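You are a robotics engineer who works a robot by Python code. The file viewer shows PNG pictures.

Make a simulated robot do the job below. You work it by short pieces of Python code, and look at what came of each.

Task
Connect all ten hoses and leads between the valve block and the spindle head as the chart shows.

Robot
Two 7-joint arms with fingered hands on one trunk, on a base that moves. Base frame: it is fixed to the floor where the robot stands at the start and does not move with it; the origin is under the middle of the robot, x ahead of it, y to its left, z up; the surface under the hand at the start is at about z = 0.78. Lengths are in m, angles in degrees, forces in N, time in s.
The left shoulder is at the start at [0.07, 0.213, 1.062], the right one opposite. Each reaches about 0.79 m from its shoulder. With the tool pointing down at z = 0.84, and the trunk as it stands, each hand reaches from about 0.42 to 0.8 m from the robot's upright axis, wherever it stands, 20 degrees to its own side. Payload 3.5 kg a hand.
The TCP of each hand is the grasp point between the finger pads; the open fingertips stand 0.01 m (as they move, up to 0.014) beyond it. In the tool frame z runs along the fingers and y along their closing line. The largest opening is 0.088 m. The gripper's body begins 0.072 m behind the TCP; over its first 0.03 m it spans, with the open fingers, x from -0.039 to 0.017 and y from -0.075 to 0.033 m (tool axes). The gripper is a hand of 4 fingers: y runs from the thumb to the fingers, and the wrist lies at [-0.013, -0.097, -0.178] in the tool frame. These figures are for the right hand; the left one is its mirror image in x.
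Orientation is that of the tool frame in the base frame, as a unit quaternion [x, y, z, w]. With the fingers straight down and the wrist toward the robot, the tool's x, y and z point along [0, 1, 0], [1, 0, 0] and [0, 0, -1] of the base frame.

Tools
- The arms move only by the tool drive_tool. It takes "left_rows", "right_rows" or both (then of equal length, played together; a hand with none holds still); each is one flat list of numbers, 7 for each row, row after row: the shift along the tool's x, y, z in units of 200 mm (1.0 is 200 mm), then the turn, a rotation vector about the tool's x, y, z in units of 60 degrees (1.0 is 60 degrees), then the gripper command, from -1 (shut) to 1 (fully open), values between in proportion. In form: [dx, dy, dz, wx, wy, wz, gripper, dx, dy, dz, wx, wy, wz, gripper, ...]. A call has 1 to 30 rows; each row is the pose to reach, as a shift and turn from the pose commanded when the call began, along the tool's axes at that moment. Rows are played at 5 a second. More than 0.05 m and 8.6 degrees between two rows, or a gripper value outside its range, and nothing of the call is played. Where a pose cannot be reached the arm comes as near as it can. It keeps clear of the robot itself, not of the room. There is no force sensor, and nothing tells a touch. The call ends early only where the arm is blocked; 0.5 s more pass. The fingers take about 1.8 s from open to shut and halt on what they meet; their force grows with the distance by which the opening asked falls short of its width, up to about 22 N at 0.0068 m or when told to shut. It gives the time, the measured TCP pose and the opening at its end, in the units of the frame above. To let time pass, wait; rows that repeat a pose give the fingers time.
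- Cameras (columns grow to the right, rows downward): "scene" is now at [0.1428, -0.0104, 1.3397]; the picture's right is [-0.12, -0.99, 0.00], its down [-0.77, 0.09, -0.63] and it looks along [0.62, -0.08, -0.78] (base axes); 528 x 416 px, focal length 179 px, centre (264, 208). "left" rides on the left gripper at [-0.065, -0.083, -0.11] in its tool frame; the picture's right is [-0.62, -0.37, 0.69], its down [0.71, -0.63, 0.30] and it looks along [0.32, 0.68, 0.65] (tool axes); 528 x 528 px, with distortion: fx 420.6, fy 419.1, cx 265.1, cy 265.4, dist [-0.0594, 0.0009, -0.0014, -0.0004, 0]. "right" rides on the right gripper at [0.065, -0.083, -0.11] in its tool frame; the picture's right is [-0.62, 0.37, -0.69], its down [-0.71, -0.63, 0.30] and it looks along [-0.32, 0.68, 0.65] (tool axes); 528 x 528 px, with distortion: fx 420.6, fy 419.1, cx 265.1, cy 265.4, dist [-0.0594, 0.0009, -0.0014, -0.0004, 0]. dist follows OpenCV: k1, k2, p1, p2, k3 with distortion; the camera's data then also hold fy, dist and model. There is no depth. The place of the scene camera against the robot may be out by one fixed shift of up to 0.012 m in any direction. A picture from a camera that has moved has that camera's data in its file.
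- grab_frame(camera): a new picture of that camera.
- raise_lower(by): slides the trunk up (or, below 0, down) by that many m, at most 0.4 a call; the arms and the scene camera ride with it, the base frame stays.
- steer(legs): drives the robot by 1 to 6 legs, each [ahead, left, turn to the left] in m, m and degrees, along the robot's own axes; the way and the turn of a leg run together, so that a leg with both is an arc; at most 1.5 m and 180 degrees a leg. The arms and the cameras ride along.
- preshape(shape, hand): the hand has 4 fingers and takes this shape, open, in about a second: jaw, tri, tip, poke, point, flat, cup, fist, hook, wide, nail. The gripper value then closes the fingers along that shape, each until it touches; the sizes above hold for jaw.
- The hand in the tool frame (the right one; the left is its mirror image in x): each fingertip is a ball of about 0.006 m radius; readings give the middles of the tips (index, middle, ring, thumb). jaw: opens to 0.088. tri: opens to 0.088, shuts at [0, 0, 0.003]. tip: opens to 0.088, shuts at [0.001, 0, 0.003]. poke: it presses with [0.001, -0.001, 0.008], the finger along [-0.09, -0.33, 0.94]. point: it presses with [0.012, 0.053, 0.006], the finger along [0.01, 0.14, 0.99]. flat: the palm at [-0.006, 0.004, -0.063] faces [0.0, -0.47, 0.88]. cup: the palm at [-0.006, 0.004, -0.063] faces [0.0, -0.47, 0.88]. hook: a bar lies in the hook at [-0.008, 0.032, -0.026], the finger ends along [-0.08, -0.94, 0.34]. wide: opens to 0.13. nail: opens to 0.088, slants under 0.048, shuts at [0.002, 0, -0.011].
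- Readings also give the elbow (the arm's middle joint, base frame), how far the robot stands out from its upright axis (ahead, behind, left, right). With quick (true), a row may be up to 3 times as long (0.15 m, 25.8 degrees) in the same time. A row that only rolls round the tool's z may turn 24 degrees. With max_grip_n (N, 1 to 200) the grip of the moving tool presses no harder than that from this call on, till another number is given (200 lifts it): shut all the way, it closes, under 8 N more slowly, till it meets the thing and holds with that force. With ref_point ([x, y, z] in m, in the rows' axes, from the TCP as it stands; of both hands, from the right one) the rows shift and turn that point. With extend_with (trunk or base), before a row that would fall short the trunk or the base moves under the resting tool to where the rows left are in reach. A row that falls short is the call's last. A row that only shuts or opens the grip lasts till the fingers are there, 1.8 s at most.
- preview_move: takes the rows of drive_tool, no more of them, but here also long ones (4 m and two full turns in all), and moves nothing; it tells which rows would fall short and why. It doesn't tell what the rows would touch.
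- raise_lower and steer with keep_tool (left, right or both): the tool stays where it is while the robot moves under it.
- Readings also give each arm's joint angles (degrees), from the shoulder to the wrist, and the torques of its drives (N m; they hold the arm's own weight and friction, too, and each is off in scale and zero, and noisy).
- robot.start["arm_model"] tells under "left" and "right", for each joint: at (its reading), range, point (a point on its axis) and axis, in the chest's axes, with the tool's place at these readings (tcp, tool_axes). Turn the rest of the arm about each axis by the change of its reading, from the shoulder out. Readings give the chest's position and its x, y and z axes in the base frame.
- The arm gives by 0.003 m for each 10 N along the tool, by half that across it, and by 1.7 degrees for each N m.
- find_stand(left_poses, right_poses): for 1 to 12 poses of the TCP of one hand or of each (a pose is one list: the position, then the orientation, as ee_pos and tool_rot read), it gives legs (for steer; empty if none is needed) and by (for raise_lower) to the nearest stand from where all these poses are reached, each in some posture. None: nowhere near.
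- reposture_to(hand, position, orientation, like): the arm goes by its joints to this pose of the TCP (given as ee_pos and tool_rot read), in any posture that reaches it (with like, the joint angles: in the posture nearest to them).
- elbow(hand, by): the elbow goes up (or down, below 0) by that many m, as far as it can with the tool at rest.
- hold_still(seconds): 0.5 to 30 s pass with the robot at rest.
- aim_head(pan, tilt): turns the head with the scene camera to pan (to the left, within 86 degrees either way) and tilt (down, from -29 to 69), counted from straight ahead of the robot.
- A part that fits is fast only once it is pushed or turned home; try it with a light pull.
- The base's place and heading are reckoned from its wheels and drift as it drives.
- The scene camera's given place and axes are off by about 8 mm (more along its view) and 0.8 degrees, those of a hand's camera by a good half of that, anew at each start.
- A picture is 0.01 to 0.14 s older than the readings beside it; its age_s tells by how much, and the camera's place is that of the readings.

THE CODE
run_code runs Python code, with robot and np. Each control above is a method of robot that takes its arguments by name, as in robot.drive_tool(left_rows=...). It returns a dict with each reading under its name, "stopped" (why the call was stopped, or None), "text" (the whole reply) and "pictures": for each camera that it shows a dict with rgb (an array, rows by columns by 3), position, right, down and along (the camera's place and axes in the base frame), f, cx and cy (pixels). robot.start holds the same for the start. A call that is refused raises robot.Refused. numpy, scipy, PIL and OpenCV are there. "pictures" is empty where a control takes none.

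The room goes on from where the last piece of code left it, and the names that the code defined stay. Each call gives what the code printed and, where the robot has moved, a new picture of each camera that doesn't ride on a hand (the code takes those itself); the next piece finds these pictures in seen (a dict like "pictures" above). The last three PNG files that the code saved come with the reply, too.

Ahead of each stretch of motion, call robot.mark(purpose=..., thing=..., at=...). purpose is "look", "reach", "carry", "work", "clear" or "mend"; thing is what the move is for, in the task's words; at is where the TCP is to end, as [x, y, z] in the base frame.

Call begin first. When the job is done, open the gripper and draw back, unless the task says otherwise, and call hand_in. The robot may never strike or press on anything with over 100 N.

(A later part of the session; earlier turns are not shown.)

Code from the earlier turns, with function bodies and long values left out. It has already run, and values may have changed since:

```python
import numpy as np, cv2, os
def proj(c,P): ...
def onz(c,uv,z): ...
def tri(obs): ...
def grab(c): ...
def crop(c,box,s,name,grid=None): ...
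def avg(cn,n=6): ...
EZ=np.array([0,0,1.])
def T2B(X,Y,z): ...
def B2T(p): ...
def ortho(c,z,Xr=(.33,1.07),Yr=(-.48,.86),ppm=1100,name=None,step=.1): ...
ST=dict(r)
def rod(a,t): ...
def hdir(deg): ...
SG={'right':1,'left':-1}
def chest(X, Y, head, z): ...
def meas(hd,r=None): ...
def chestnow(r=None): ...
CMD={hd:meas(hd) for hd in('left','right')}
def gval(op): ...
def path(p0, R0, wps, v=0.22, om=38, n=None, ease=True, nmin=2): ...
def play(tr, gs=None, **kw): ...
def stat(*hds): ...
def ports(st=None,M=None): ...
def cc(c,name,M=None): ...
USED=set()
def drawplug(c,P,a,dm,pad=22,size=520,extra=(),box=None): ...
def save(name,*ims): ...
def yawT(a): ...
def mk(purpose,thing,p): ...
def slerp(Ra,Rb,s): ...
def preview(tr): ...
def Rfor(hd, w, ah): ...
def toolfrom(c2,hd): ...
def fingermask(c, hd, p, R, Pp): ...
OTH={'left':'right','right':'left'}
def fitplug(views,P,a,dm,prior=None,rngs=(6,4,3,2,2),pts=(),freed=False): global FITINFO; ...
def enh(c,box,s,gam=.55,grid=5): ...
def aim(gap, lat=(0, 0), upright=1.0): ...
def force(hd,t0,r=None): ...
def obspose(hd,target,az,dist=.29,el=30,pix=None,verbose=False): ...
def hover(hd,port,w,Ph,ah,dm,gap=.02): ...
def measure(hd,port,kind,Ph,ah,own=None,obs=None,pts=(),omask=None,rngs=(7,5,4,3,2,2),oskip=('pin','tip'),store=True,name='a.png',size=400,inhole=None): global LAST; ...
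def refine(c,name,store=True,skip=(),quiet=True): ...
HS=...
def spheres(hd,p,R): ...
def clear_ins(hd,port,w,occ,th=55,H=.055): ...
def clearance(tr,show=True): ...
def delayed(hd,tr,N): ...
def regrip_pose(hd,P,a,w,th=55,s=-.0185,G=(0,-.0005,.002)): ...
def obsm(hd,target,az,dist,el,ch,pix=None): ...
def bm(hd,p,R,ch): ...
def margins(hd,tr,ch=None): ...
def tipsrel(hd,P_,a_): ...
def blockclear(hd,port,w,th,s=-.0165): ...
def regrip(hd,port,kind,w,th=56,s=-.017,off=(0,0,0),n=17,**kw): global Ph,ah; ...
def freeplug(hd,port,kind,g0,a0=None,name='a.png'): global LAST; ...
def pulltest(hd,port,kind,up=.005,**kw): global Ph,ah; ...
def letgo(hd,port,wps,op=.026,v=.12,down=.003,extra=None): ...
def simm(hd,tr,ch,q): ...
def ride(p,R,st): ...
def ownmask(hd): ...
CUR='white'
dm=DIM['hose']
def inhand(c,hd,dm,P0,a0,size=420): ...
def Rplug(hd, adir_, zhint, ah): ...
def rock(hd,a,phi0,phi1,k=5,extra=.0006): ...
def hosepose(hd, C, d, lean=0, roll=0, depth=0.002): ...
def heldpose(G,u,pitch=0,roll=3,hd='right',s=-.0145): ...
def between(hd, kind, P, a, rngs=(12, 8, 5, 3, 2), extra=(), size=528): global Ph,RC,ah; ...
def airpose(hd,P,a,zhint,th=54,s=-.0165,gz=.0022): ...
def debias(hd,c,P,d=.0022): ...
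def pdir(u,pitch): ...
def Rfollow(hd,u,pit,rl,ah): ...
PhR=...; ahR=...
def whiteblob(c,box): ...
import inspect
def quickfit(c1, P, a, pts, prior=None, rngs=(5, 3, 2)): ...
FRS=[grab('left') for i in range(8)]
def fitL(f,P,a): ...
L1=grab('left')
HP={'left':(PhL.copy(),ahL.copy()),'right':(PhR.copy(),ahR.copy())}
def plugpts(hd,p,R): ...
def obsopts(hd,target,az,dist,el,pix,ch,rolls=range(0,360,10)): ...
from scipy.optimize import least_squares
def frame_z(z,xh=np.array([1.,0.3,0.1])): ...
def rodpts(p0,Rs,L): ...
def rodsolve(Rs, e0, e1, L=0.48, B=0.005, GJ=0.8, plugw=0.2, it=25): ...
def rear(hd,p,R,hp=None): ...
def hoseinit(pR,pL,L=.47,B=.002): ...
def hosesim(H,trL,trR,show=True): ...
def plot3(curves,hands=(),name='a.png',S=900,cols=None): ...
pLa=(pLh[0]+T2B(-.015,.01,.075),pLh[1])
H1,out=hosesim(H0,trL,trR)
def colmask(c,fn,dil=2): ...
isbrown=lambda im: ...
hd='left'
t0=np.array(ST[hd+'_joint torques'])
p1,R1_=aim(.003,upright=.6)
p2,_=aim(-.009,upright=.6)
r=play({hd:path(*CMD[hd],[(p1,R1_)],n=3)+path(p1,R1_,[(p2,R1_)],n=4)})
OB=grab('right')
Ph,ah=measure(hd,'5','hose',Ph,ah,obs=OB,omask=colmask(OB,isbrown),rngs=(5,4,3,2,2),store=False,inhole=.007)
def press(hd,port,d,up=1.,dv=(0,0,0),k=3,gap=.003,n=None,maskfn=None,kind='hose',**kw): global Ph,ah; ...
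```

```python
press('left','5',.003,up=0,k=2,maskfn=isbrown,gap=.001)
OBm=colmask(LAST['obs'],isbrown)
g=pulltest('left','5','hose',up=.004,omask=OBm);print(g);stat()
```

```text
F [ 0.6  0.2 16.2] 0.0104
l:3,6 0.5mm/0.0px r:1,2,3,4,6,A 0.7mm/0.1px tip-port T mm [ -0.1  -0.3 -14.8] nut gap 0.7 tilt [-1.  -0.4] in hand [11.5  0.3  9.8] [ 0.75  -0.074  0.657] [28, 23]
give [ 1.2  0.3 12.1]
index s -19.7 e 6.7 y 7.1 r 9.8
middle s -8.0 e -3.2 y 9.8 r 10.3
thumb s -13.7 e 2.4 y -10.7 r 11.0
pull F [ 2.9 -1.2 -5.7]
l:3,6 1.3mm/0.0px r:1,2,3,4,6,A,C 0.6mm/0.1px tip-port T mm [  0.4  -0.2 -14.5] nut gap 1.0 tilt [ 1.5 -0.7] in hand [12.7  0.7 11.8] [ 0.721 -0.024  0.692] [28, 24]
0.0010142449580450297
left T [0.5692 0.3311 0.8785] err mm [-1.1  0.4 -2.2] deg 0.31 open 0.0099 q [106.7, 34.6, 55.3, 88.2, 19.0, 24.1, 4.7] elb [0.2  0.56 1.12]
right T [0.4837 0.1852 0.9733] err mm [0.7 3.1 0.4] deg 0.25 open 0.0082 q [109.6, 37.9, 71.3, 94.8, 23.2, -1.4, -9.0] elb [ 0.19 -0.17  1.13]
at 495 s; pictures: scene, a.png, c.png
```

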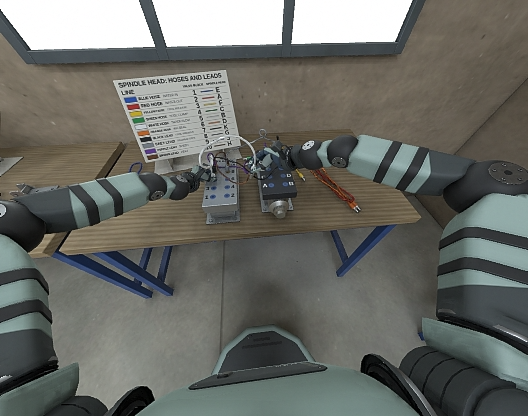

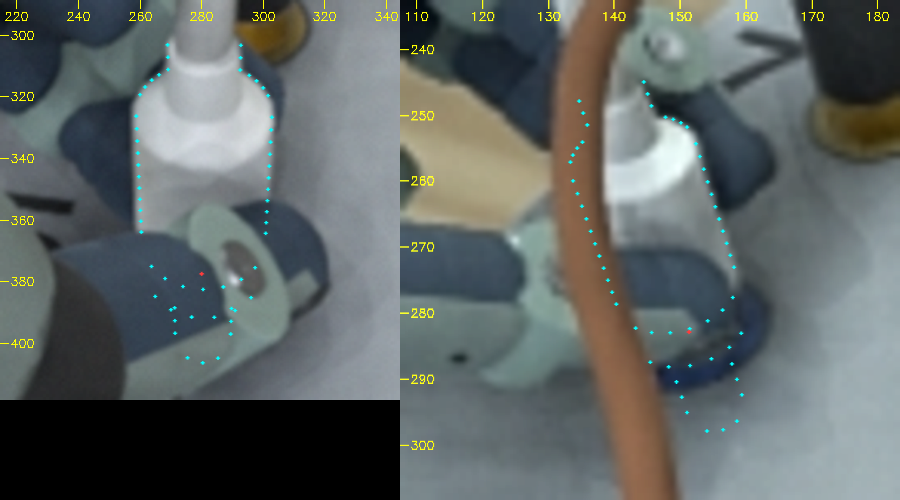

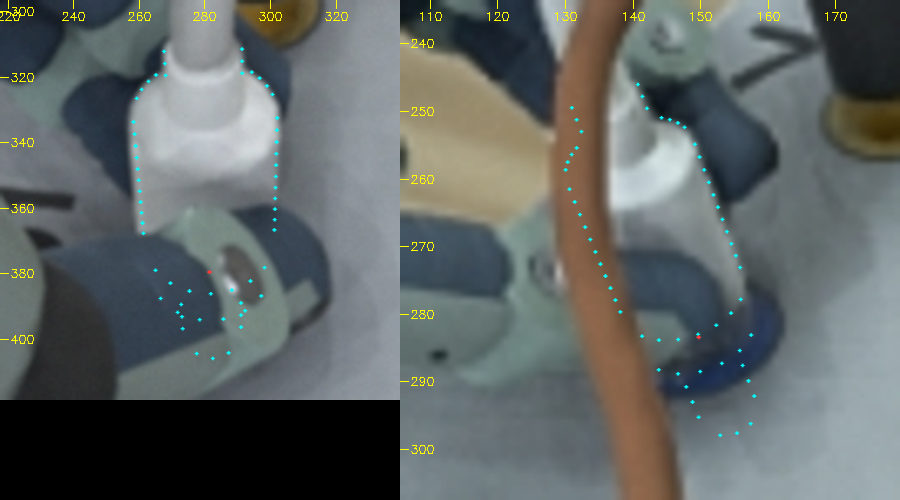

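```python
HP['left']=(Ph.copy(),ah.copy());pL5=CMD['left']
RCm=grab('right');PhR2,ahR2,im=inhand(RCm,'right',dm,PhR,ahR);tipsrel('right',PhR2,ahR2);save('a.png',im)
ch=chestnow()
for az in(130,145,160,175):print(az,[obsm('left',ports()['B'],az,d,30,ch) for d in(.27,.3,.33)])
for w in(60,75,90):print(w,bm('right',*hover('right','B',w,PhR2,ahR2,dm,.02),ch),blockclear('right','B',w,36))
```

```text
axis at grip [-2.3 -0.2 -1.7] theta 32.9 [20]
index s -19.4 e 9.5 y 6.6 r 11.5
middle s -11.6 e -1.7 y 11.2 r 11.4
thumb s -16.1 e 3.7 y -8.9 r 9.6
130 [39, 34, 34]
145 [24, 18, 13]
160 [19, 12, 6]
175 [16, 16, 15]
60 38 ([7, 22], 95)
75 43 ([7, 22], 88)
90 49 ([7, 21], 83)
at 495 s; pictures: a.png
```

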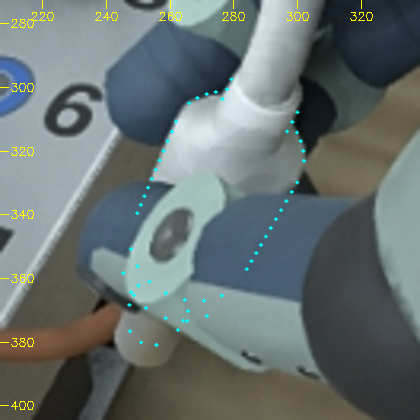

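```python
HP['right']=(PhR2,ahR2);WR=70
pRh=hover('right','B',WR,*HP['right'],dm,.02);pLo=obspose('left',ports()['B']+[0,0,.015],142,.29,30)
print(B2T(pLo[0]),[B2T(pLo[1][:,i]).round(2) for i in range(3)],B2T(pRh[0]))
p1,R1_=CMD['left'];p1=p1-[0,0,.003];w_=hdir(yawT(R1_[:,2]))
trL=[(p1,R1_)]*2+path(p1,R1_,[(p1+[0,0,.012]-w_*.03,R1_),(T2B(.49,.38,.935),slerp(R1_,pLo[1],.2)),(T2B(.42,.31,.95),slerp(R1_,pLo[1],.6)),pLo],v=.16)
trR=delayed('right',path(*CMD['right'],[(pRh[0]+[0,0,.025]+T2B(0,.01,0),slerp(CMD['right'][1],pRh[1],.8)),pRh],v=.13),len(trL))
H2,out=hosesim(H1,path(*pLa,[pL5],n=5),[CMD['right']],show=False)
H3,out=hosesim(H2,[pL5],trR)
print([round(((np.linalg.norm(PP[:-2,None]-spheres('left',*pp)[0][None],axis=2)-HS[:,3]).min()-.0035)*1e3) for PP,pp in zip(out,trL)])
USED.add('5');print(clearance({'left':trL[4:],'right':trR[4:]}),margins('left',trL));USED.discard('5')
plot3(out[::3]+[out[-1]],[('left',*trL[-1]),('left',*trL[len(trL)//2]),('right',*trR[-1])])
```

```text
[0.3967 0.1933 0.9545] [array([ 0.24,  0.75, -0.62]), array([ 0.96, -0.1 ,  0.25]), array([ 0.12, -0.66, -0.74])] [0.4863 0.073  0.9489]
(0, [-14, -8, 1], [-2, -15, 17], [21, 18], np.float64(0.2))
(1, [-14, -8, 1], [-2, -15, 17], [21, 18], np.float64(0.2))
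(2, [-14, -8, 1], [-2, -15, 17], [21, 18], np.float64(0.2))
(3, [-14, -8, 1], [-2, -15, 17], [21, 18], np.float64(0.2))
(4, [-14, -8, 1], [-2, -15, 17], [21, 18], np.float64(0.2))
(5, [-14, -8, 1], [-2, -15, 17], [21, 18], np.float64(0.2))
(6, [-14, -8, 1], [-2, -15, 17], [21, 18], np.float64(0.2))
(7, [-14, -8, 1], [-2, -15, 17], [21, 18], np.float64(0.2))
(8, [-14, -8, 1], [-1, -14, 16], [21, 20], np.float64(0.21))
(9, [-13, -10, 2], [0, -11, 16], [21, 27], np.float64(0.23))
(10, [-12, -11, 3], [0, -8, 15], [21, 29], np.float64(0.25))
(11, [-12, -12, 3], [1, -5, 14], [21, 29], np.float64(0.27))
(12, [-12, -12, 3], [1, -4, 13], [21, 29], np.float64(0.28))
(13, [-10, -10, 4], [2, -3, 12], [21, 29], np.float64(0.28))
(14, [-10, -9, 4], [2, -3, 12], [21, 29], np.float64(0.28))
(14, [-10, -9, 4], [2, -3, 12], [21, 29], np.float64(0.28))
[20, 20, 19, 24, 43, 53, 59, 56, 56, 64, 76, 85, 93, 98, 98]
rows 11 near: {}
{'l-valve': (np.float64(0.036920357381095066), 0), 'l-spindle': (np.float64(0.06952801562261139), 10), 'l-table': (np.float64(0.11178542679190917), 0), 'l-chart': (np.float64(0.20549028431987035), 0), 'l-plugs': (np.float64(0.034432118517573), 0), 'r-valve': (np.float64(0.12073771167041461), 0), 'r-spindle': (np.float64(0.04018176003700425), 10), 'r-table': (np.float64(0.15451045024499632), 10), 'r-chart': (np.float64(0.3096346501528957), 0), 'r-plugs': (np.float64(0.09426037626079836), 10), 'arms': (np.float64(0.10314676769695193), 10)} [56, 56, 55, 51, 46, 39, 34, 29, 24, 21, 20, 19, 20, 22, 23]
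at 495 s; pictures: a.png
```

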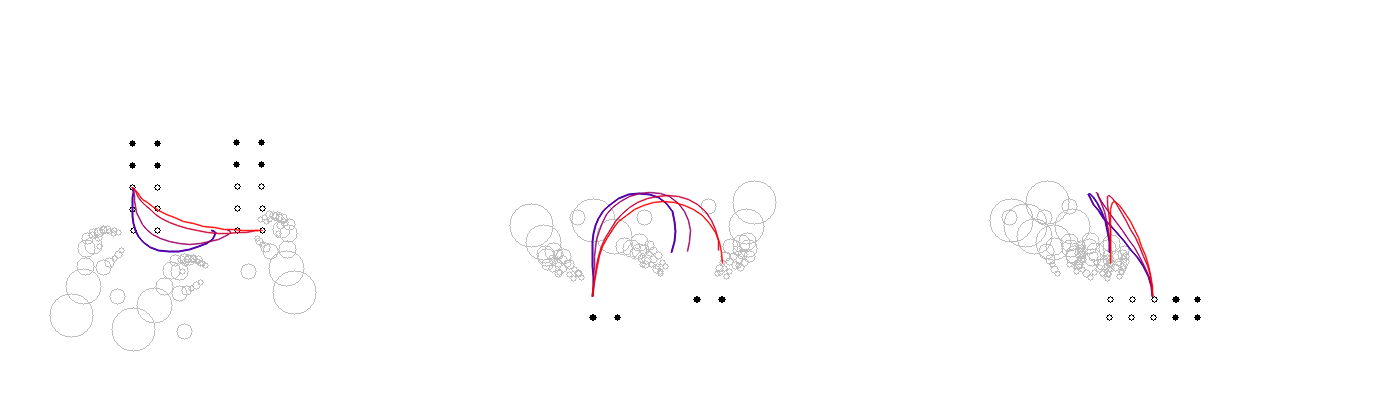

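```python
prR=path(*CMD['right'],[(pRh[0]+[0,0,.025]+T2B(0,.01,0),slerp(CMD['right'][1],pRh[1],.8)),pRh],v=.09)
trR=[CMD['right']]*3+prR
assert preview({'left':trL,'right':trR})
mk('carry','white hose to port B',pRh[0]);USED.add('5')
r=play({'left':trL,'right':trR},{'left':[gval(.026)]});stat()
hd='right';Ph,ah=HP['right']
Ph,ah=measure('right','B','hose',Ph,ah,oskip=());tipsrel('right',Ph,ah)
save('b.png',LAST['obs']['rgb'],LAST['own']['rgb'])
```

```text
left T [0.3945 0.1936 0.9538] err mm [-2.2  0.3 -0.7] deg 0.4 open 0.027 q [121.2, 37.7, 57.1, 121.1, 15.2, 25.2, -13.9] elb [0.17 0.57 1.18]
right T [0.486  0.0736 0.9496] err mm [-0.2  0.6  0.7] deg 0.12 open 0.0076 q [121.3, 39.7, 63.4, 102.7, 46.2, 13.3, 3.9] elb [ 0.17 -0.18  1.17]
r:A,B,C,E,F 0.7mm/0.1px l:2,A,B,C,D,F 0.6mm/0.7px tip-port T mm [-2.2  1.3 16.5] nut gap 32.0 tilt [-4.   2.8] in hand [-13.5  -0.   16.2] [-0.521 -0.078  0.85 ] [19, 37]
index s -21.7 e 10.9 y 4.9 r 11.9
middle s -15.6 e -1.5 y 9.7 r 9.8
thumb s -17.5 e 2.9 y -10.1 r 10.5
at 499 s; pictures: scene, a.png, b.png
```

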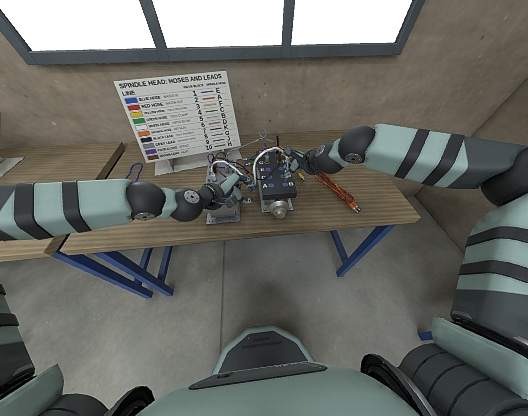

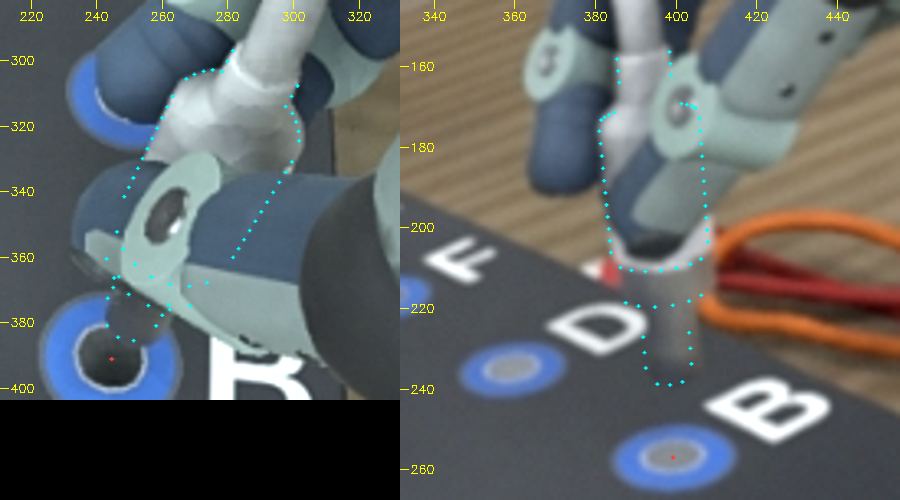

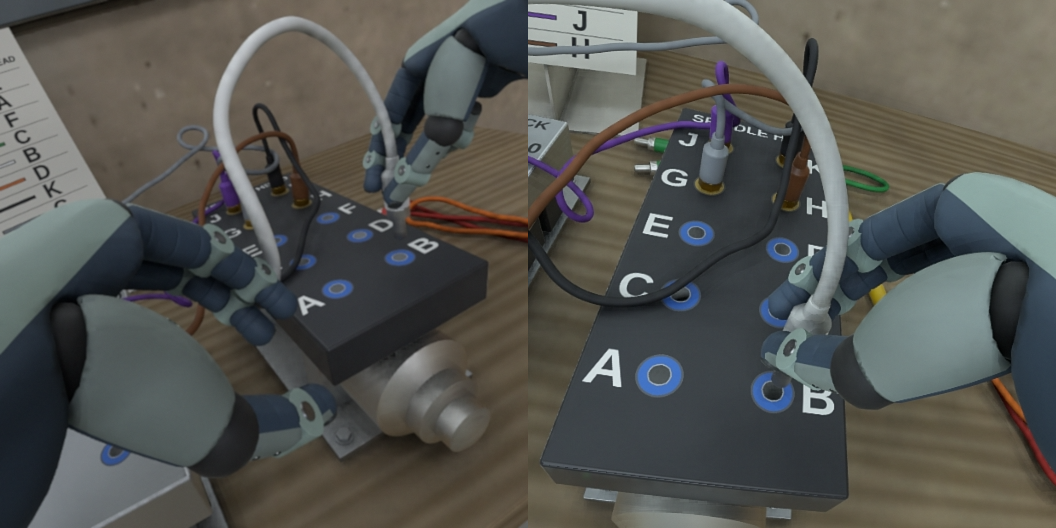

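```python
OB=avg('left',5);OW=avg('right',4)
save('a.png',enh(OB,(375,195,425,270),8),enh(OW,(220,350,285,415),9))
```

```text
at 499 s; pictures: a.png
```

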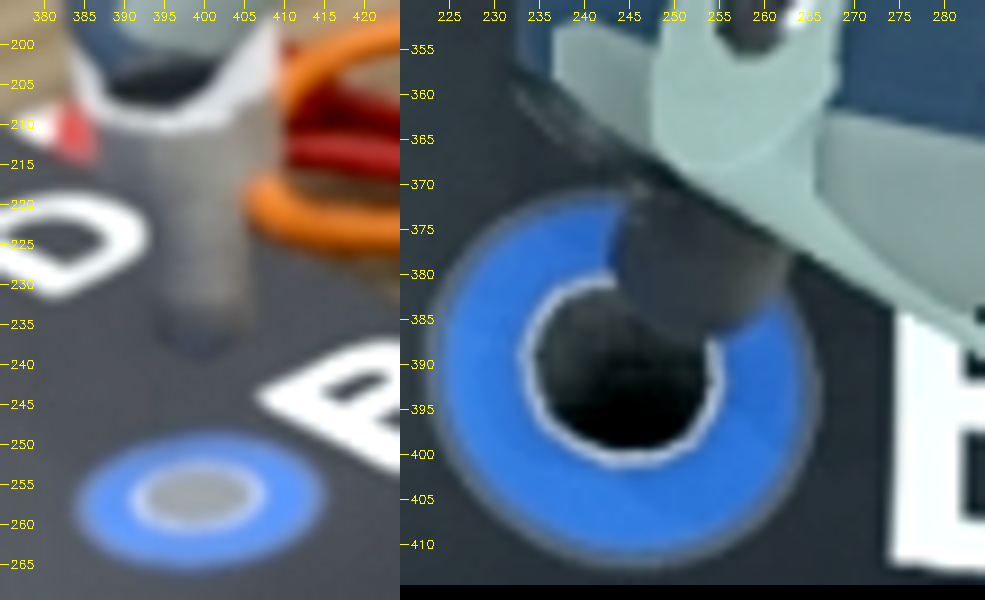

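```python
co=refine(OW,'right',False);cb=refine(OB,'left',False);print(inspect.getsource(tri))
Q=ports()['B']
s=least_squares(lambda x:np.r_[proj(co,x)-[252.5,378],proj(cb,x)-[399.8,233.3]],Q+[0,0,.02],x_scale=.001);Ct=s.x;print('ball',(B2T(Ct-Q)*1e3).round(1),s.fun.round(2))
p,R=toolfrom(co,'right');P0=p+R@Ph;a0=R@ah;fm=fingermask(cb,'right',p,R,P0-.018*a0)
P,a=fitplug([(co,ownmask('right'),['pin','tip','nut','ring']),(cb,fm,['pin','tip','nut'])],P0,a0,dm,lambda P,a:np.r_[np.cross(Ct-P,a)/.0001],rngs=(4,3,2,2))
print('s ball',(Ct-P)@a,'tilt',np.degrees(B2T(a)[:2]).round(1),(B2T(P-Q)*1e3).round(1),FITINFO)
save('a.png',drawplug(co,P,a,dm,14,400,extra=[Q]),drawplug(cb,P,a,dm,12,500,extra=[Q]))
```

```text
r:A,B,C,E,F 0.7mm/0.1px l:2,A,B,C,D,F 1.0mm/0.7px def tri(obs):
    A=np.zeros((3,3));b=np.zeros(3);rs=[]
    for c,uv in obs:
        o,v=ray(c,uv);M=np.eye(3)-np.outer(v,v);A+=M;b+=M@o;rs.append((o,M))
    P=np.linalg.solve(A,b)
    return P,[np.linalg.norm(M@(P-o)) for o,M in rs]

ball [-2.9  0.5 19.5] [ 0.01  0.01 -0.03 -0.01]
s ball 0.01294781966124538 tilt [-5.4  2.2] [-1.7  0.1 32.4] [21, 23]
at 499 s; pictures: a.png
```

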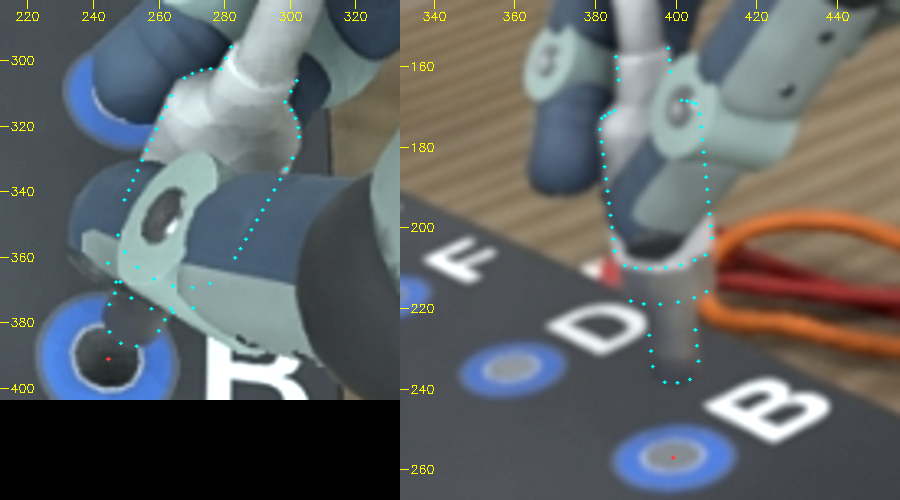

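```python
hd='right';LAST.update(P=P,a=a,p=p,R=R,co=co,cb=cb,cmd=CMD[hd]);Ph,ah=R.T@(P-p),R.T@a;print(Ph,ah)
t0=np.array(ST[hd+'_joint torques'])
p1,R1_=aim(.004,upright=.9);p2,_=aim(-.009,upright=.9);mk('work','white hose into port B',p2)
r=play({hd:path(*CMD[hd],[(p1,R1_)],n=4)+path(p1,R1_,[(p2,R1_)],n=4)});print('F',force(hd,t0),r[hd+'_opening'])
Ph,ah=measure(hd,'B','hose',Ph,ah,rngs=(5,4,3,2,2),store=False,inhole=.008);print('give',(B2T(LAST['p']-CMD[hd][0])*1e3).round(1));tipsrel(hd,Ph,ah)
```

```text
[-0.0138 -0.0003  0.0155] [-0.5362 -0.0962  0.8386]
F [-0.5 -0.7  3.6] 0.0077
r:A,C,E,F 1.5mm/0.1px l:2,A,B,C,D,F 0.7mm/0.7px tip-port T mm [-0.1  0.2 -5.6] nut gap 9.9 tilt [-1.1  0.2] in hand [-13.6  -0.6  14.7] [-0.541 -0.103  0.835] [22, 19]
give [-0.9  0.5  2.2]
index s -21.0 e 11.2 y 5.0 r 12.3
middle s -15.2 e -1.3 y 9.8 r 9.9
thumb s -16.2 e 3.3 y -9.9 r 10.4
at 501 s; pictures: scene, a.png
```

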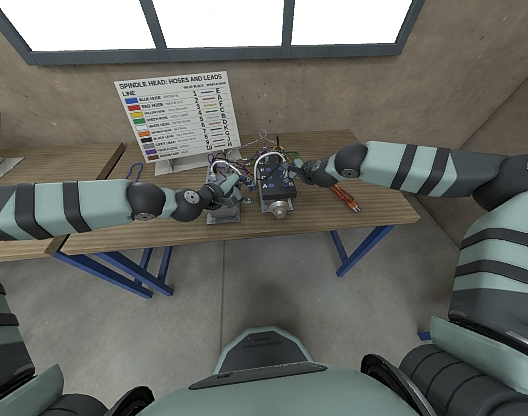

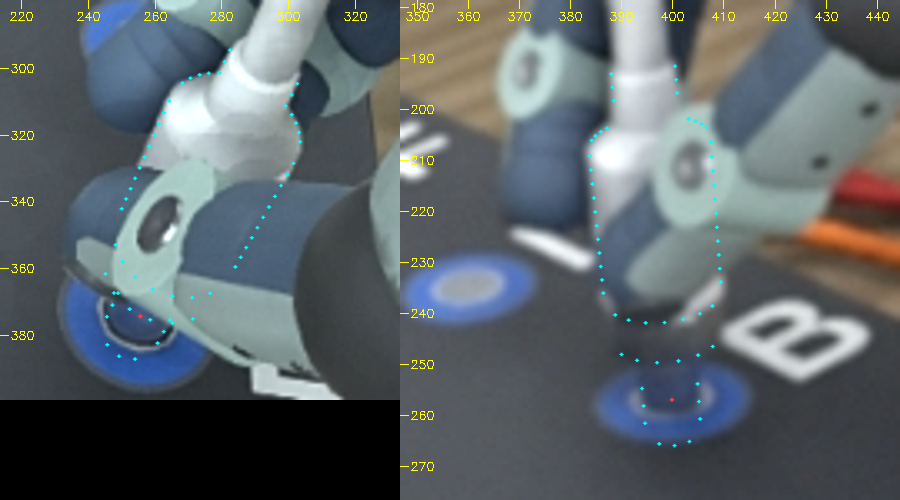

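```python
press('right','B',.009,up=.5,n=17,gap=.006)
```

```text
F [ 1.7 -0.8  7.9] 0.0087
r:A,C,E,F 0.3mm/0.1px l:2,A,B,C,D,F 0.5mm/0.8px tip-port T mm [-0.2  0.1 -8.8] nut gap 6.7 tilt [-0.9  0.3] in hand [-12.8  -1.1  13.2] [-0.543 -0.114  0.832] [19, 24]
give [-0.3  0.2  6.3]
index s -20.8 e 10.2 y 4.7 r 11.3
middle s -13.8 e -2.4 y 9.1 r 9.4
thumb s -16.6 e 5.2 y -9.1 r 10.5
at 502 s; pictures: scene, a.png
```

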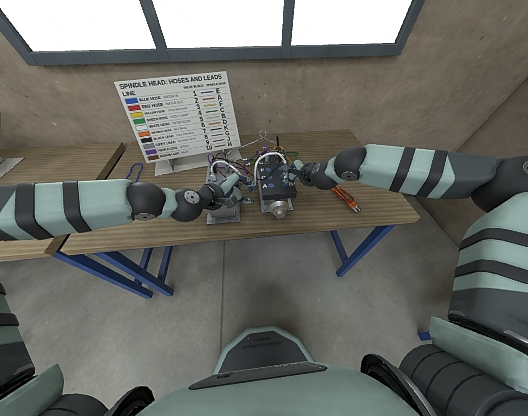

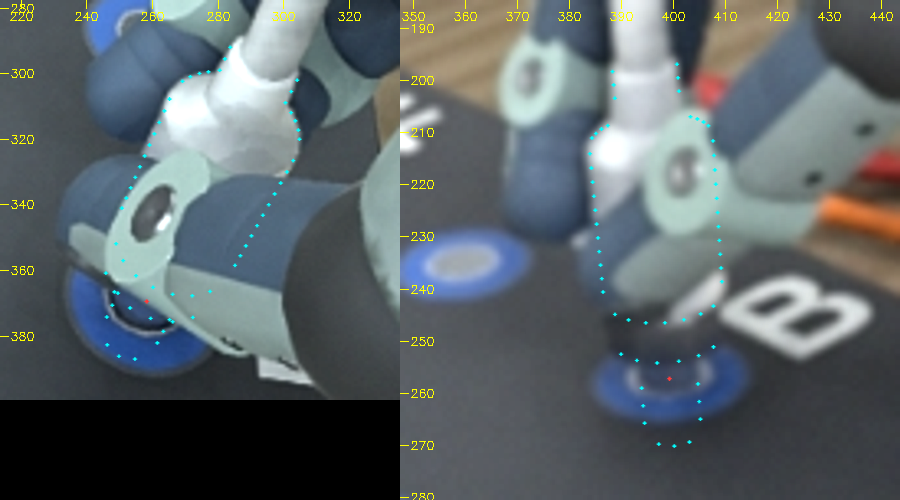

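```python
press('right','B',.011,up=.3,k=4,gap=.002)
```

```text
F [6.6 9.9 2.8] 0.0056
r:A,C,E,F 1.1mm/0.1px l:A,F 1.8mm/0.1px tip-port T mm [  0.1   0.5 -14.5] nut gap 1.0 tilt [0.2 1.5] in hand [-14.7   1.7   2.3] [-0.519 -0.108  0.848] [16, 23]
give [0.4 8.1 3.3]
index s -11.2 e 17.4 y 2.3 r 17.5
middle s -6.9 e 8.8 y 6.1 r 10.7
thumb s -9.3 e 10.2 y -3.9 r 10.9
at 503 s; pictures: scene, a.png
```

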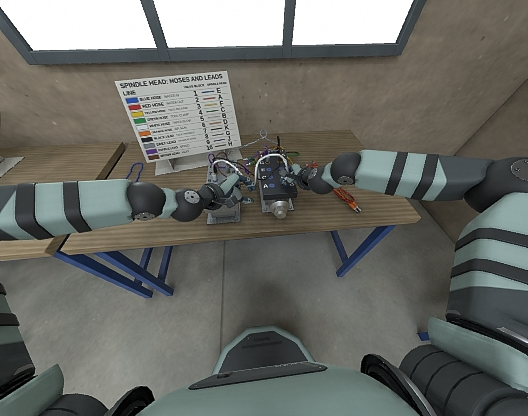

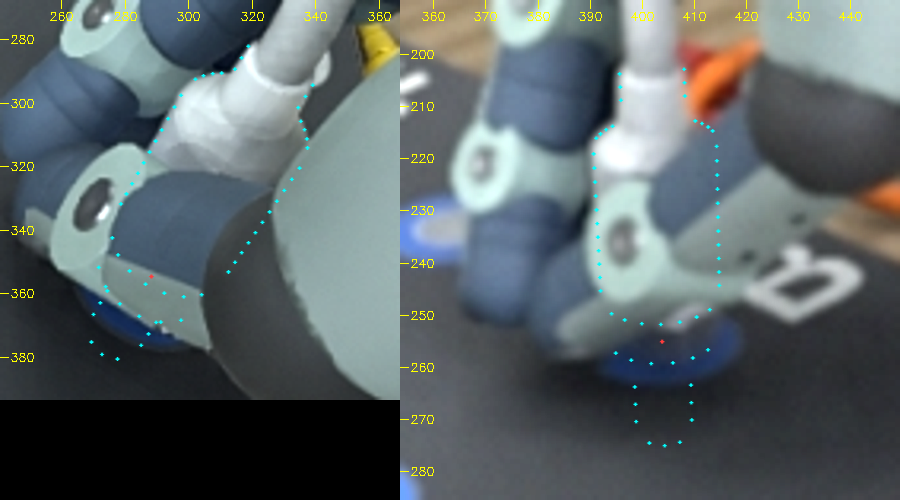

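```python
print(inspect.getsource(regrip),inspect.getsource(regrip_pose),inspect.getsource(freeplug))
hd='right';L=LAST;Q=ports()['B']
pg,Rg=airpose(hd,Q+[0,0,.001],-EZ,hdir(WR),th=52,s=-.017,gz=.0035)
pm,Rm_=meas(hd);pc,Rc_=pm+(pg-L['p']),Rg@L['R'].T@Rm_
print(B2T(pc),B2T(CMD[hd][0]),B2T(pm),blockclear(hd,'B',WR,52))
```

```text
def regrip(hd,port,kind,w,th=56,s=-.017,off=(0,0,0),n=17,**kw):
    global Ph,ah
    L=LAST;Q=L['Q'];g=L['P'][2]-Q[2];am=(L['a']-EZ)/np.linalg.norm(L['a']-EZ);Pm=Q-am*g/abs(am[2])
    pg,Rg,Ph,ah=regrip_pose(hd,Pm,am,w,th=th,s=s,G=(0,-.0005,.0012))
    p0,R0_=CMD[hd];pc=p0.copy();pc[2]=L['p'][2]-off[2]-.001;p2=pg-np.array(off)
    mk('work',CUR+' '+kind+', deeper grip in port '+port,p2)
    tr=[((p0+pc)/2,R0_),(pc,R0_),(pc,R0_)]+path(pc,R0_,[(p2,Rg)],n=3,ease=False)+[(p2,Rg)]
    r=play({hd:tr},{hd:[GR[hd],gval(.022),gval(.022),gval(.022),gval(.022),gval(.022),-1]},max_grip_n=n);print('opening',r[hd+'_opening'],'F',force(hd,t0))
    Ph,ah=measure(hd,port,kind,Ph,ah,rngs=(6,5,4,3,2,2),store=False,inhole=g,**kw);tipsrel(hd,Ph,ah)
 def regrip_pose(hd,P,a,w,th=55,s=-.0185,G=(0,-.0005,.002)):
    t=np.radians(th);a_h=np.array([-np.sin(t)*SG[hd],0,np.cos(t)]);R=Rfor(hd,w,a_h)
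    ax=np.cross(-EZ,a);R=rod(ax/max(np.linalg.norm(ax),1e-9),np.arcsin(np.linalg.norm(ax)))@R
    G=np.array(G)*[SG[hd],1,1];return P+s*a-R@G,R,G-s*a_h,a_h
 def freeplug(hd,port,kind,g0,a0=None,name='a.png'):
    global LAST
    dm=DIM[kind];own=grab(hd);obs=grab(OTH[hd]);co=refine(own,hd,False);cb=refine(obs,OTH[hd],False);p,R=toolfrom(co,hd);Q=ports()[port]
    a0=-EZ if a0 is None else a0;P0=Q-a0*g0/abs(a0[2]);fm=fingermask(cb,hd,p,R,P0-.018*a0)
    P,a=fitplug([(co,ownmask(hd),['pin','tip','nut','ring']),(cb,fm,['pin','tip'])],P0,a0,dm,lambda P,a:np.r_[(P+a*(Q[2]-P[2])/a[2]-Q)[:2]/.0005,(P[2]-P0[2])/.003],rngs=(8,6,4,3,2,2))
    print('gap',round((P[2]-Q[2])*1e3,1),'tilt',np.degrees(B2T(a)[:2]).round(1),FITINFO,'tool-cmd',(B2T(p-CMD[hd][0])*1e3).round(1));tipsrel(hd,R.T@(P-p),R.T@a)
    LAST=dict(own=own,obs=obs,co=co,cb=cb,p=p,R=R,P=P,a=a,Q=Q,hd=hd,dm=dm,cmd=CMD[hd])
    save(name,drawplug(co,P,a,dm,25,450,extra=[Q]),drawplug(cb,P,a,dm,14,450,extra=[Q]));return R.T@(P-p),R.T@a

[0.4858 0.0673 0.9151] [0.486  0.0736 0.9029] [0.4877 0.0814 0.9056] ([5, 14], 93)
at 503 s; pictures: none, as the robot has not moved
```

```python
p0,R0=CMD[hd];mk('mend','white hose plug in port B, new grip',pc)
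tr=[(p0+[0,0,.001],R0),(p0+[0,0,.003],R0)]+path(p0+[0,0,.003],R0,[(pc,Rc_)],n=4)
r=play({hd:tr},{hd:[gval(.016),gval(.026)]});print('F',force(hd,t0))
Ph,ah=freeplug(hd,'B','hose',.001)
```

```text
F [ 2.3 -0.8 -1.5]
r:A,C,E,F 1.9mm/0.2px l:2,A,C,D,E,F 0.7mm/0.6px gap 1.3 tilt [1.1 1.9] [36, 40] tool-cmd [-0.5  0.3 -0.5]
index s -21.3 e 5.2 y 20.1 r 20.8
middle s -9.5 e -4.7 y 20.0 r 20.6
thumb s -16.9 e 0.4 y -19.1 r 19.1
at 505 s; pictures: scene, a.png
```

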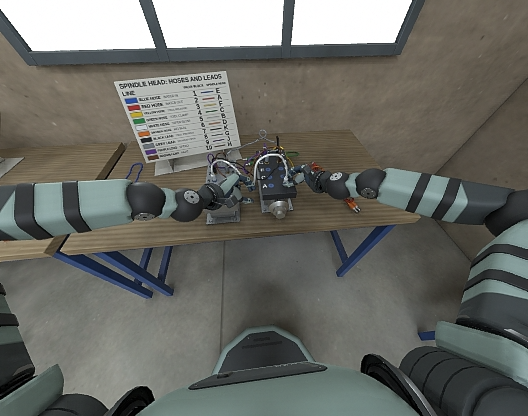

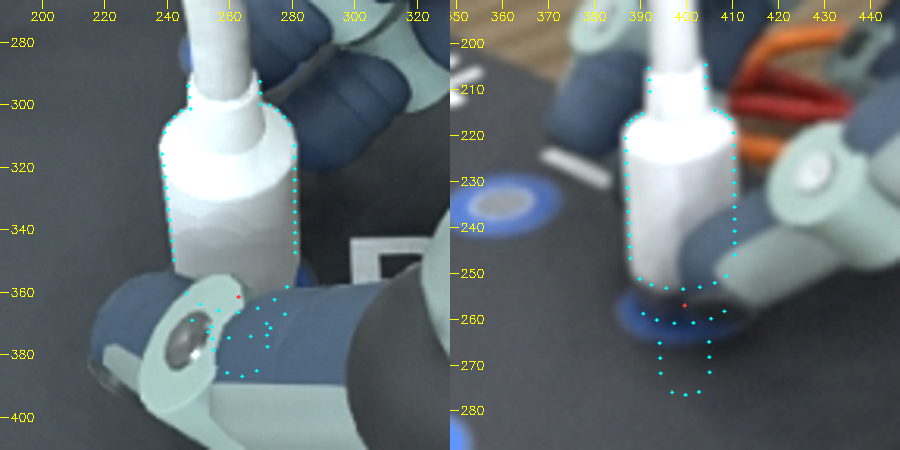

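```python
t0=np.array(ST[hd+'_joint torques']);mk('work','white hose home in port B',CMD[hd][0]-[0,0,.011])
play({hd:[CMD[hd]]*2},{hd:[gval(.014),-1]},max_grip_n=17)
press('right','B',.011,up=0,k=3,gap=.001)
g=pulltest('right','B','hose',up=.004);print(g)
```

```text
F [-2.1  0.8 10.7] 0.012
r:A,C,E,F 1.1mm/0.2px l:2,A,B,C,D,E,F 1.6mm/0.8px tip-port T mm [ -0.4   0.3 -14.2] nut gap 1.3 tilt [-2.3  0.7] in hand [-10.6  -0.6  11.5] [-0.793 -0.053  0.607] [27, 36]
give [-1.   0.5  8.2]
index s -21.4 e 3.7 y 9.3 r 10.0
middle s -9.5 e -5.3 y 9.5 r 10.9
thumb s -15.5 e 0.4 y -11.1 r 11.2
pull F [-2.5  0.5 -3. ]
r:A,C,E,F 0.2mm/0.2px l:2,A,B,C,D,E,F 0.4mm/0.7px tip-port T mm [ -0.4   0.3 -14.2] nut gap 1.3 tilt [-2.3  0.8] in hand [-11.8  -0.2  13.1] [-0.784 -0.042  0.619] [27, 38]
0.0012766204792239444
at 508 s; pictures: scene, a.png, c.png
```

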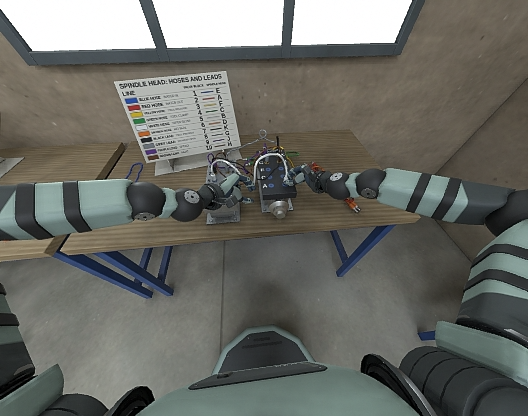

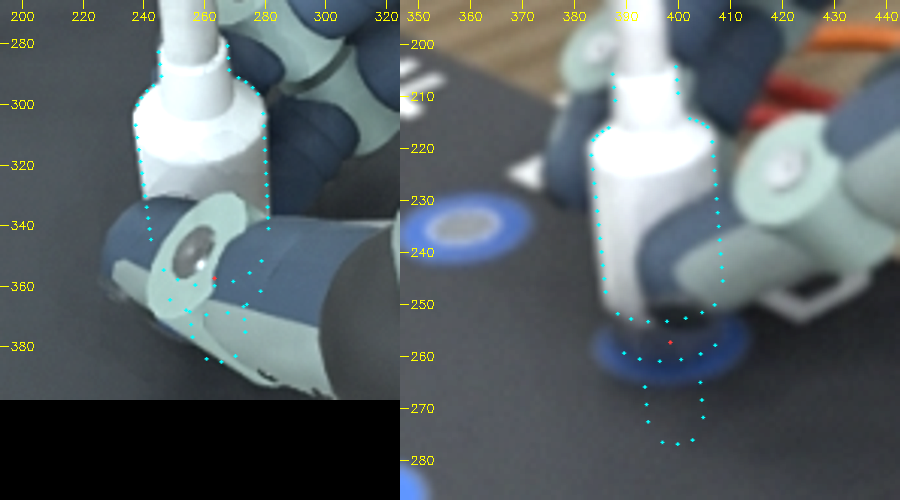

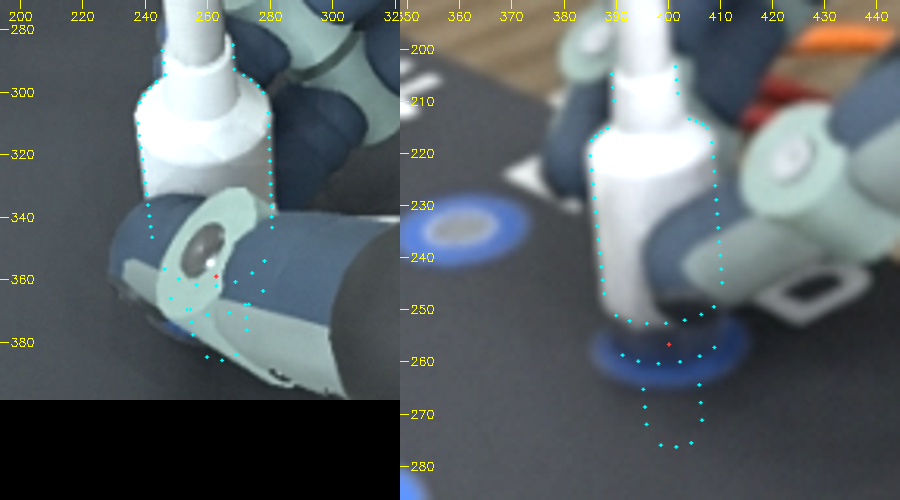

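```python
hd='right';p1,R1_=CMD[hd]
r=letgo('right','B',[(.012,.03),(.07,.10)]);stat()
LC=avg('left',3);RCm=avg('right',3);SC=avg('scene',4)
save('a.png',LC['rgb'],RCm['rgb']);save('b.png',crop(SC,(180,110,380,230),5,None,20))
```

```text
left T [0.396  0.1931 0.9537] err mm [-0.7 -0.3 -0.8] deg 0.18 open 0.027 q [121.4, 37.7, 57.1, 121.0, 15.4, 25.0, -13.7] elb [0.17 0.57 1.18]
right T [ 0.4505 -0.0245  0.9834] err mm [-0.4  1.9 -1.4] deg 0.09 open 0.0277 q [123.0, 70.4, 63.2, 112.3, 31.7, 5.9, -8.7] elb [ 0.07 -0.29  1.12]
at 511 s; pictures: scene, a.png, b.png
```

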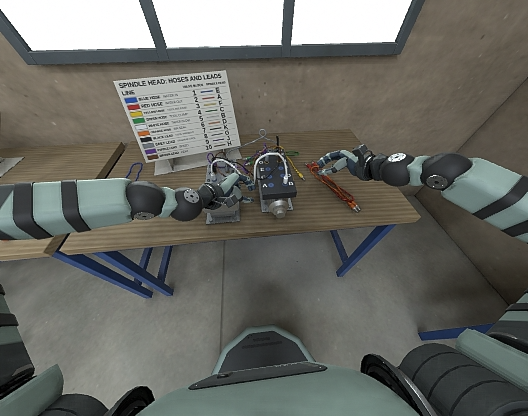

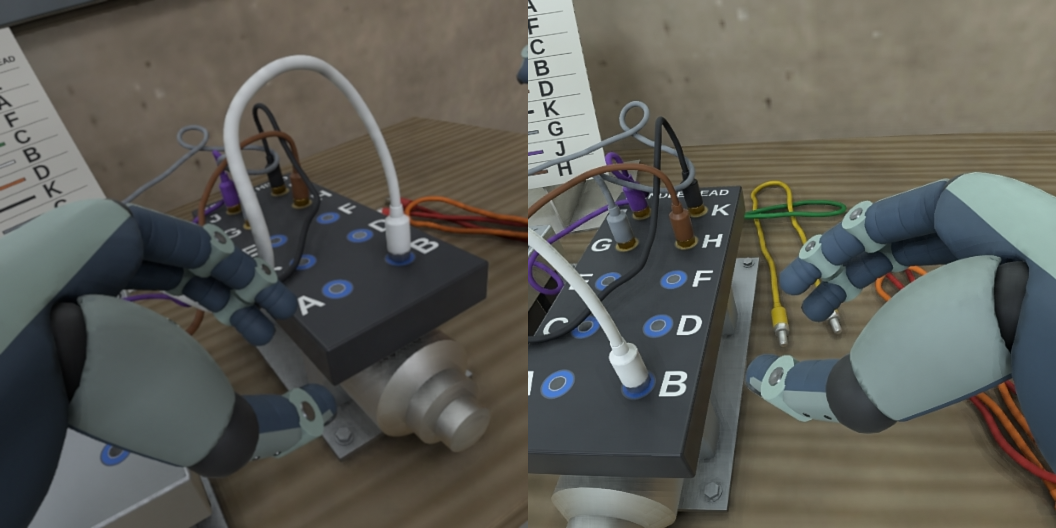

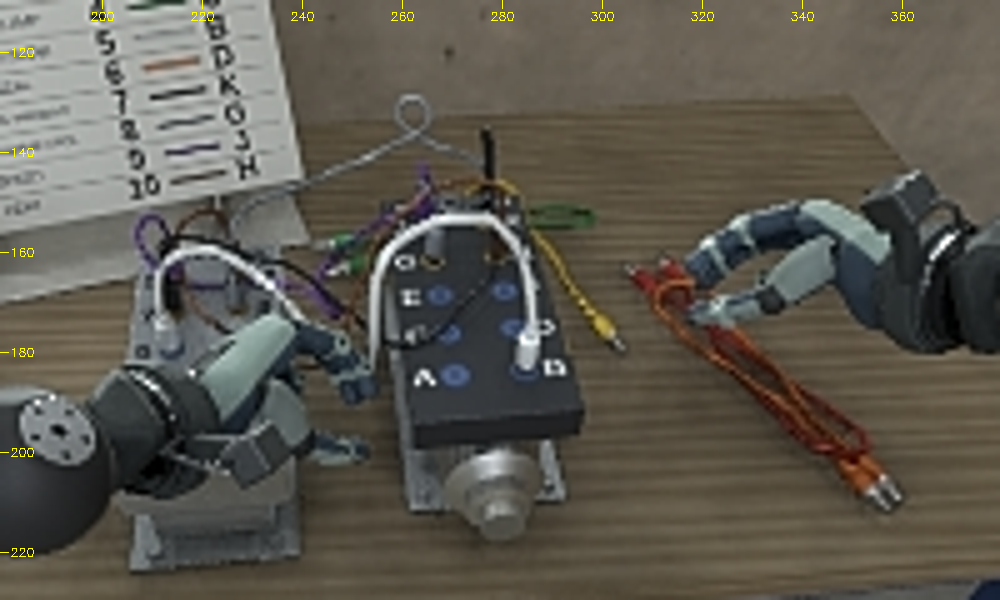

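```python
print(ST['trunk travel left (down, up)'])
def stdpose(hd,X,Y,z,w,th=54):
    a_h=np.array([-np.sin(np.radians(th))*SG[hd],0,np.cos(np.radians(th))]);return T2B(X,Y,z),Rfor(hd,w,a_h)
print('6 left',[(w,round(clear_ins('left','6',w,['5','7','8'],50)*1e3)) for w in(30,15,0,-15,-30,-45)])
print('6 right',[(w,round(clear_ins('right','6',w,['5','7','8'],50)*1e3)) for w in(-15,0,15,30,45,60,75,90)])
print('D right',[(w,round(clear_ins('right','D',w,['B','H'],50)*1e3),round(clear_ins('right','D',w,['B','F','H'],50)*1e3)) for w in(60,75,90,100,110,120)])
print('E left',[(w,round(clear_ins('left','E',w,['B','D','G','H'],50)*1e3)) for w in(15,0,-15,-30,-45,-60,-90)])
print('E right',[(w,round(clear_ins('right','E',w,['B','D','G','H'],50)*1e3)) for w in(-45,-30,-15,0,15,30,60,75,90)])
print('3 left',[(w,round(clear_ins('left','3',w,['1','5','4','2','6'],50)*1e3)) for w in(-60,-75,-90,-100,-110)])
```

```text
[-0.625, 0.215]
6 left [(30, 18), (15, 13), (0, 7), (-15, 1), (-30, -8), (-45, -13)]
6 right [(-15, 9), (0, 13), (15, 18), (30, 21), (45, 16), (60, 12), (75, 8), (90, 3)]
D right [(60, -1, -1), (75, 4, 4), (90, 7, 3), (100, 11, 0), (110, 15, -6), (120, 17, -9)]
E left [(15, -14), (0, -7), (-15, 7), (-30, 21), (-45, 16), (-60, 12), (-90, 3)]
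E right [(-45, 21), (-30, 16), (-15, 8), (0, -2), (15, -8), (30, -10), (60, -7), (75, -10), (90, -10)]
3 left [(-60, -1), (-75, 4), (-90, 3), (-100, -1), (-110, -6)]
at 511 s; pictures: none, as the robot has not moved
```

```python
cs=cc(SC,'scene')
for u in[(420,335),(527,326),(340,275),(420,200),(527,290),(170,296)]:print(u,B2T(onz(cs,u,0.02)).round(2))
print(ST['stands out'])
Cc=T2B(.54,-.18,.785)
for st in[(0,-.1,-10),(0,-.2,-10),(0,-.1,-25),(-.05,0,-20),(.05,0,-25),(0,.1,-20),(.05,.1,-30),(-.05,-.1,0)]:
    ch=chest(*st,1.06)
    print(st,[[bm('left',*hosepose('left',Cc,hdir(-163),lean,roll),ch) for lean in(-15,0,15,30)] for roll in(-15,0,15)])
p,R=hosepose('left',Cc,hdir(-163),15,15);print([B2T(R[:,i]).round(2) for i in range(3)])
cr=cc(RCm,'right');save('a.png',ortho(cr,.788,(.36,.95),(-.35,.05),1200),ortho(cs,.788,(.36,.95),(-.35,.05),1200))
```

```text
(420, 335) [ 0.01 -0.75  0.02]
(527, 326) [-0.01 -1.44  0.02]
(340, 275) [ 0.41 -0.4   0.02]
(420, 200) [ 1.02 -1.44  0.02]
(527, 290) [ 0.18 -1.65  0.02]
(170, 296) [0.39 0.79 0.02]
[0.609, 0.265, 0.447, 0.554]
(0, -0.1, -10) [[29, 28, 27, 26], [39, 39, 38, 36], [42, 47, 46, 43]]
(0, -0.2, -10) [[42, 40, 39, 39], [38, 49, 50, 48], [36, 47, 58, 55]]
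(0, -0.1, -25) [[42, 48, 49, 50], [33, 41, 52, 60], [29, 39, 50, 62]]
(-0.05, 0, -20) [[23, 21, 19, -99], [35, 34, 33, 25], [42, 43, 42, 37]]
(0.05, 0, -25) [[32, 36, 38, 40], [37, 43, 48, 49], [30, 37, 46, 56]]
(0, 0.1, -20) [[3, 3, -99, -99], [21, 21, 20, 9], [30, 32, 31, 27]]
(0.05, 0.1, -30) [[22, 26, 28, 31], [33, 37, 39, 41], [41, 45, 47, 47]]
(-0.05, -0.1, 0) [[10, 4, -99, -99], [24, 19, 12, -99], [32, 29, 24, -99]]
[array([ 0.94,  0.22, -0.25]), array([ 0.28, -0.92,  0.26]), array([-0.17, -0.31, -0.93])]
at 511 s; pictures: a.png
```

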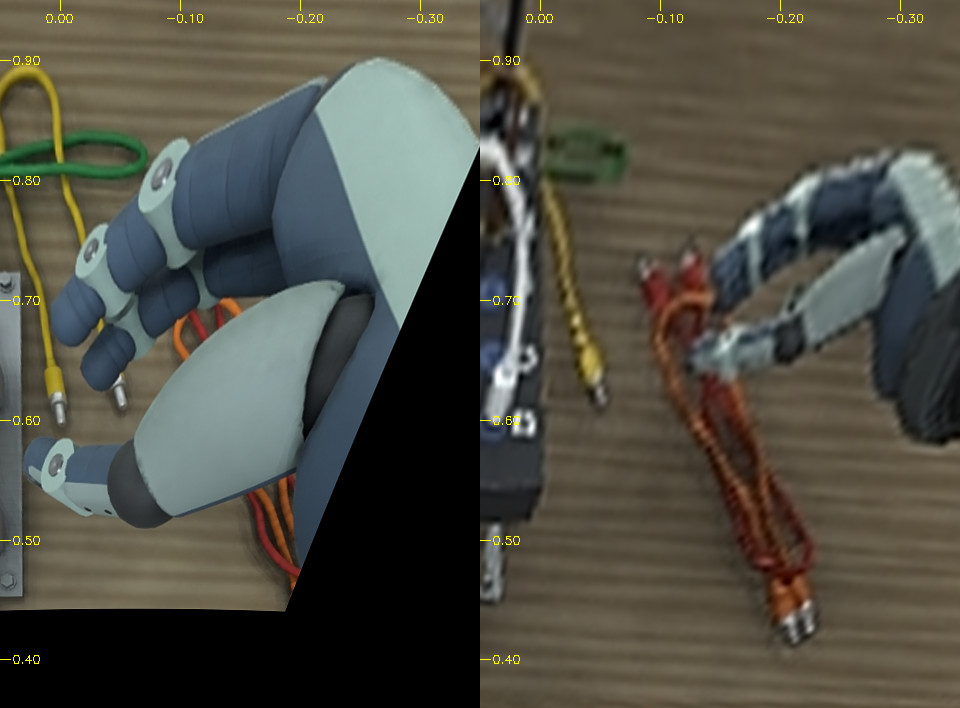

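```python
ims=[]
for f in (FRS[-1],L1):
    ims.append(ortho(cc(f,'left'),.788,(.38,.78),(-.30,-.05),2000,None,.05))
ims.append(ortho(cr,.788,(.38,.78),(-.30,-.05),2000,None,.05))
save('a.png',*ims)
```

```text
at 511 s; pictures: a.png
```

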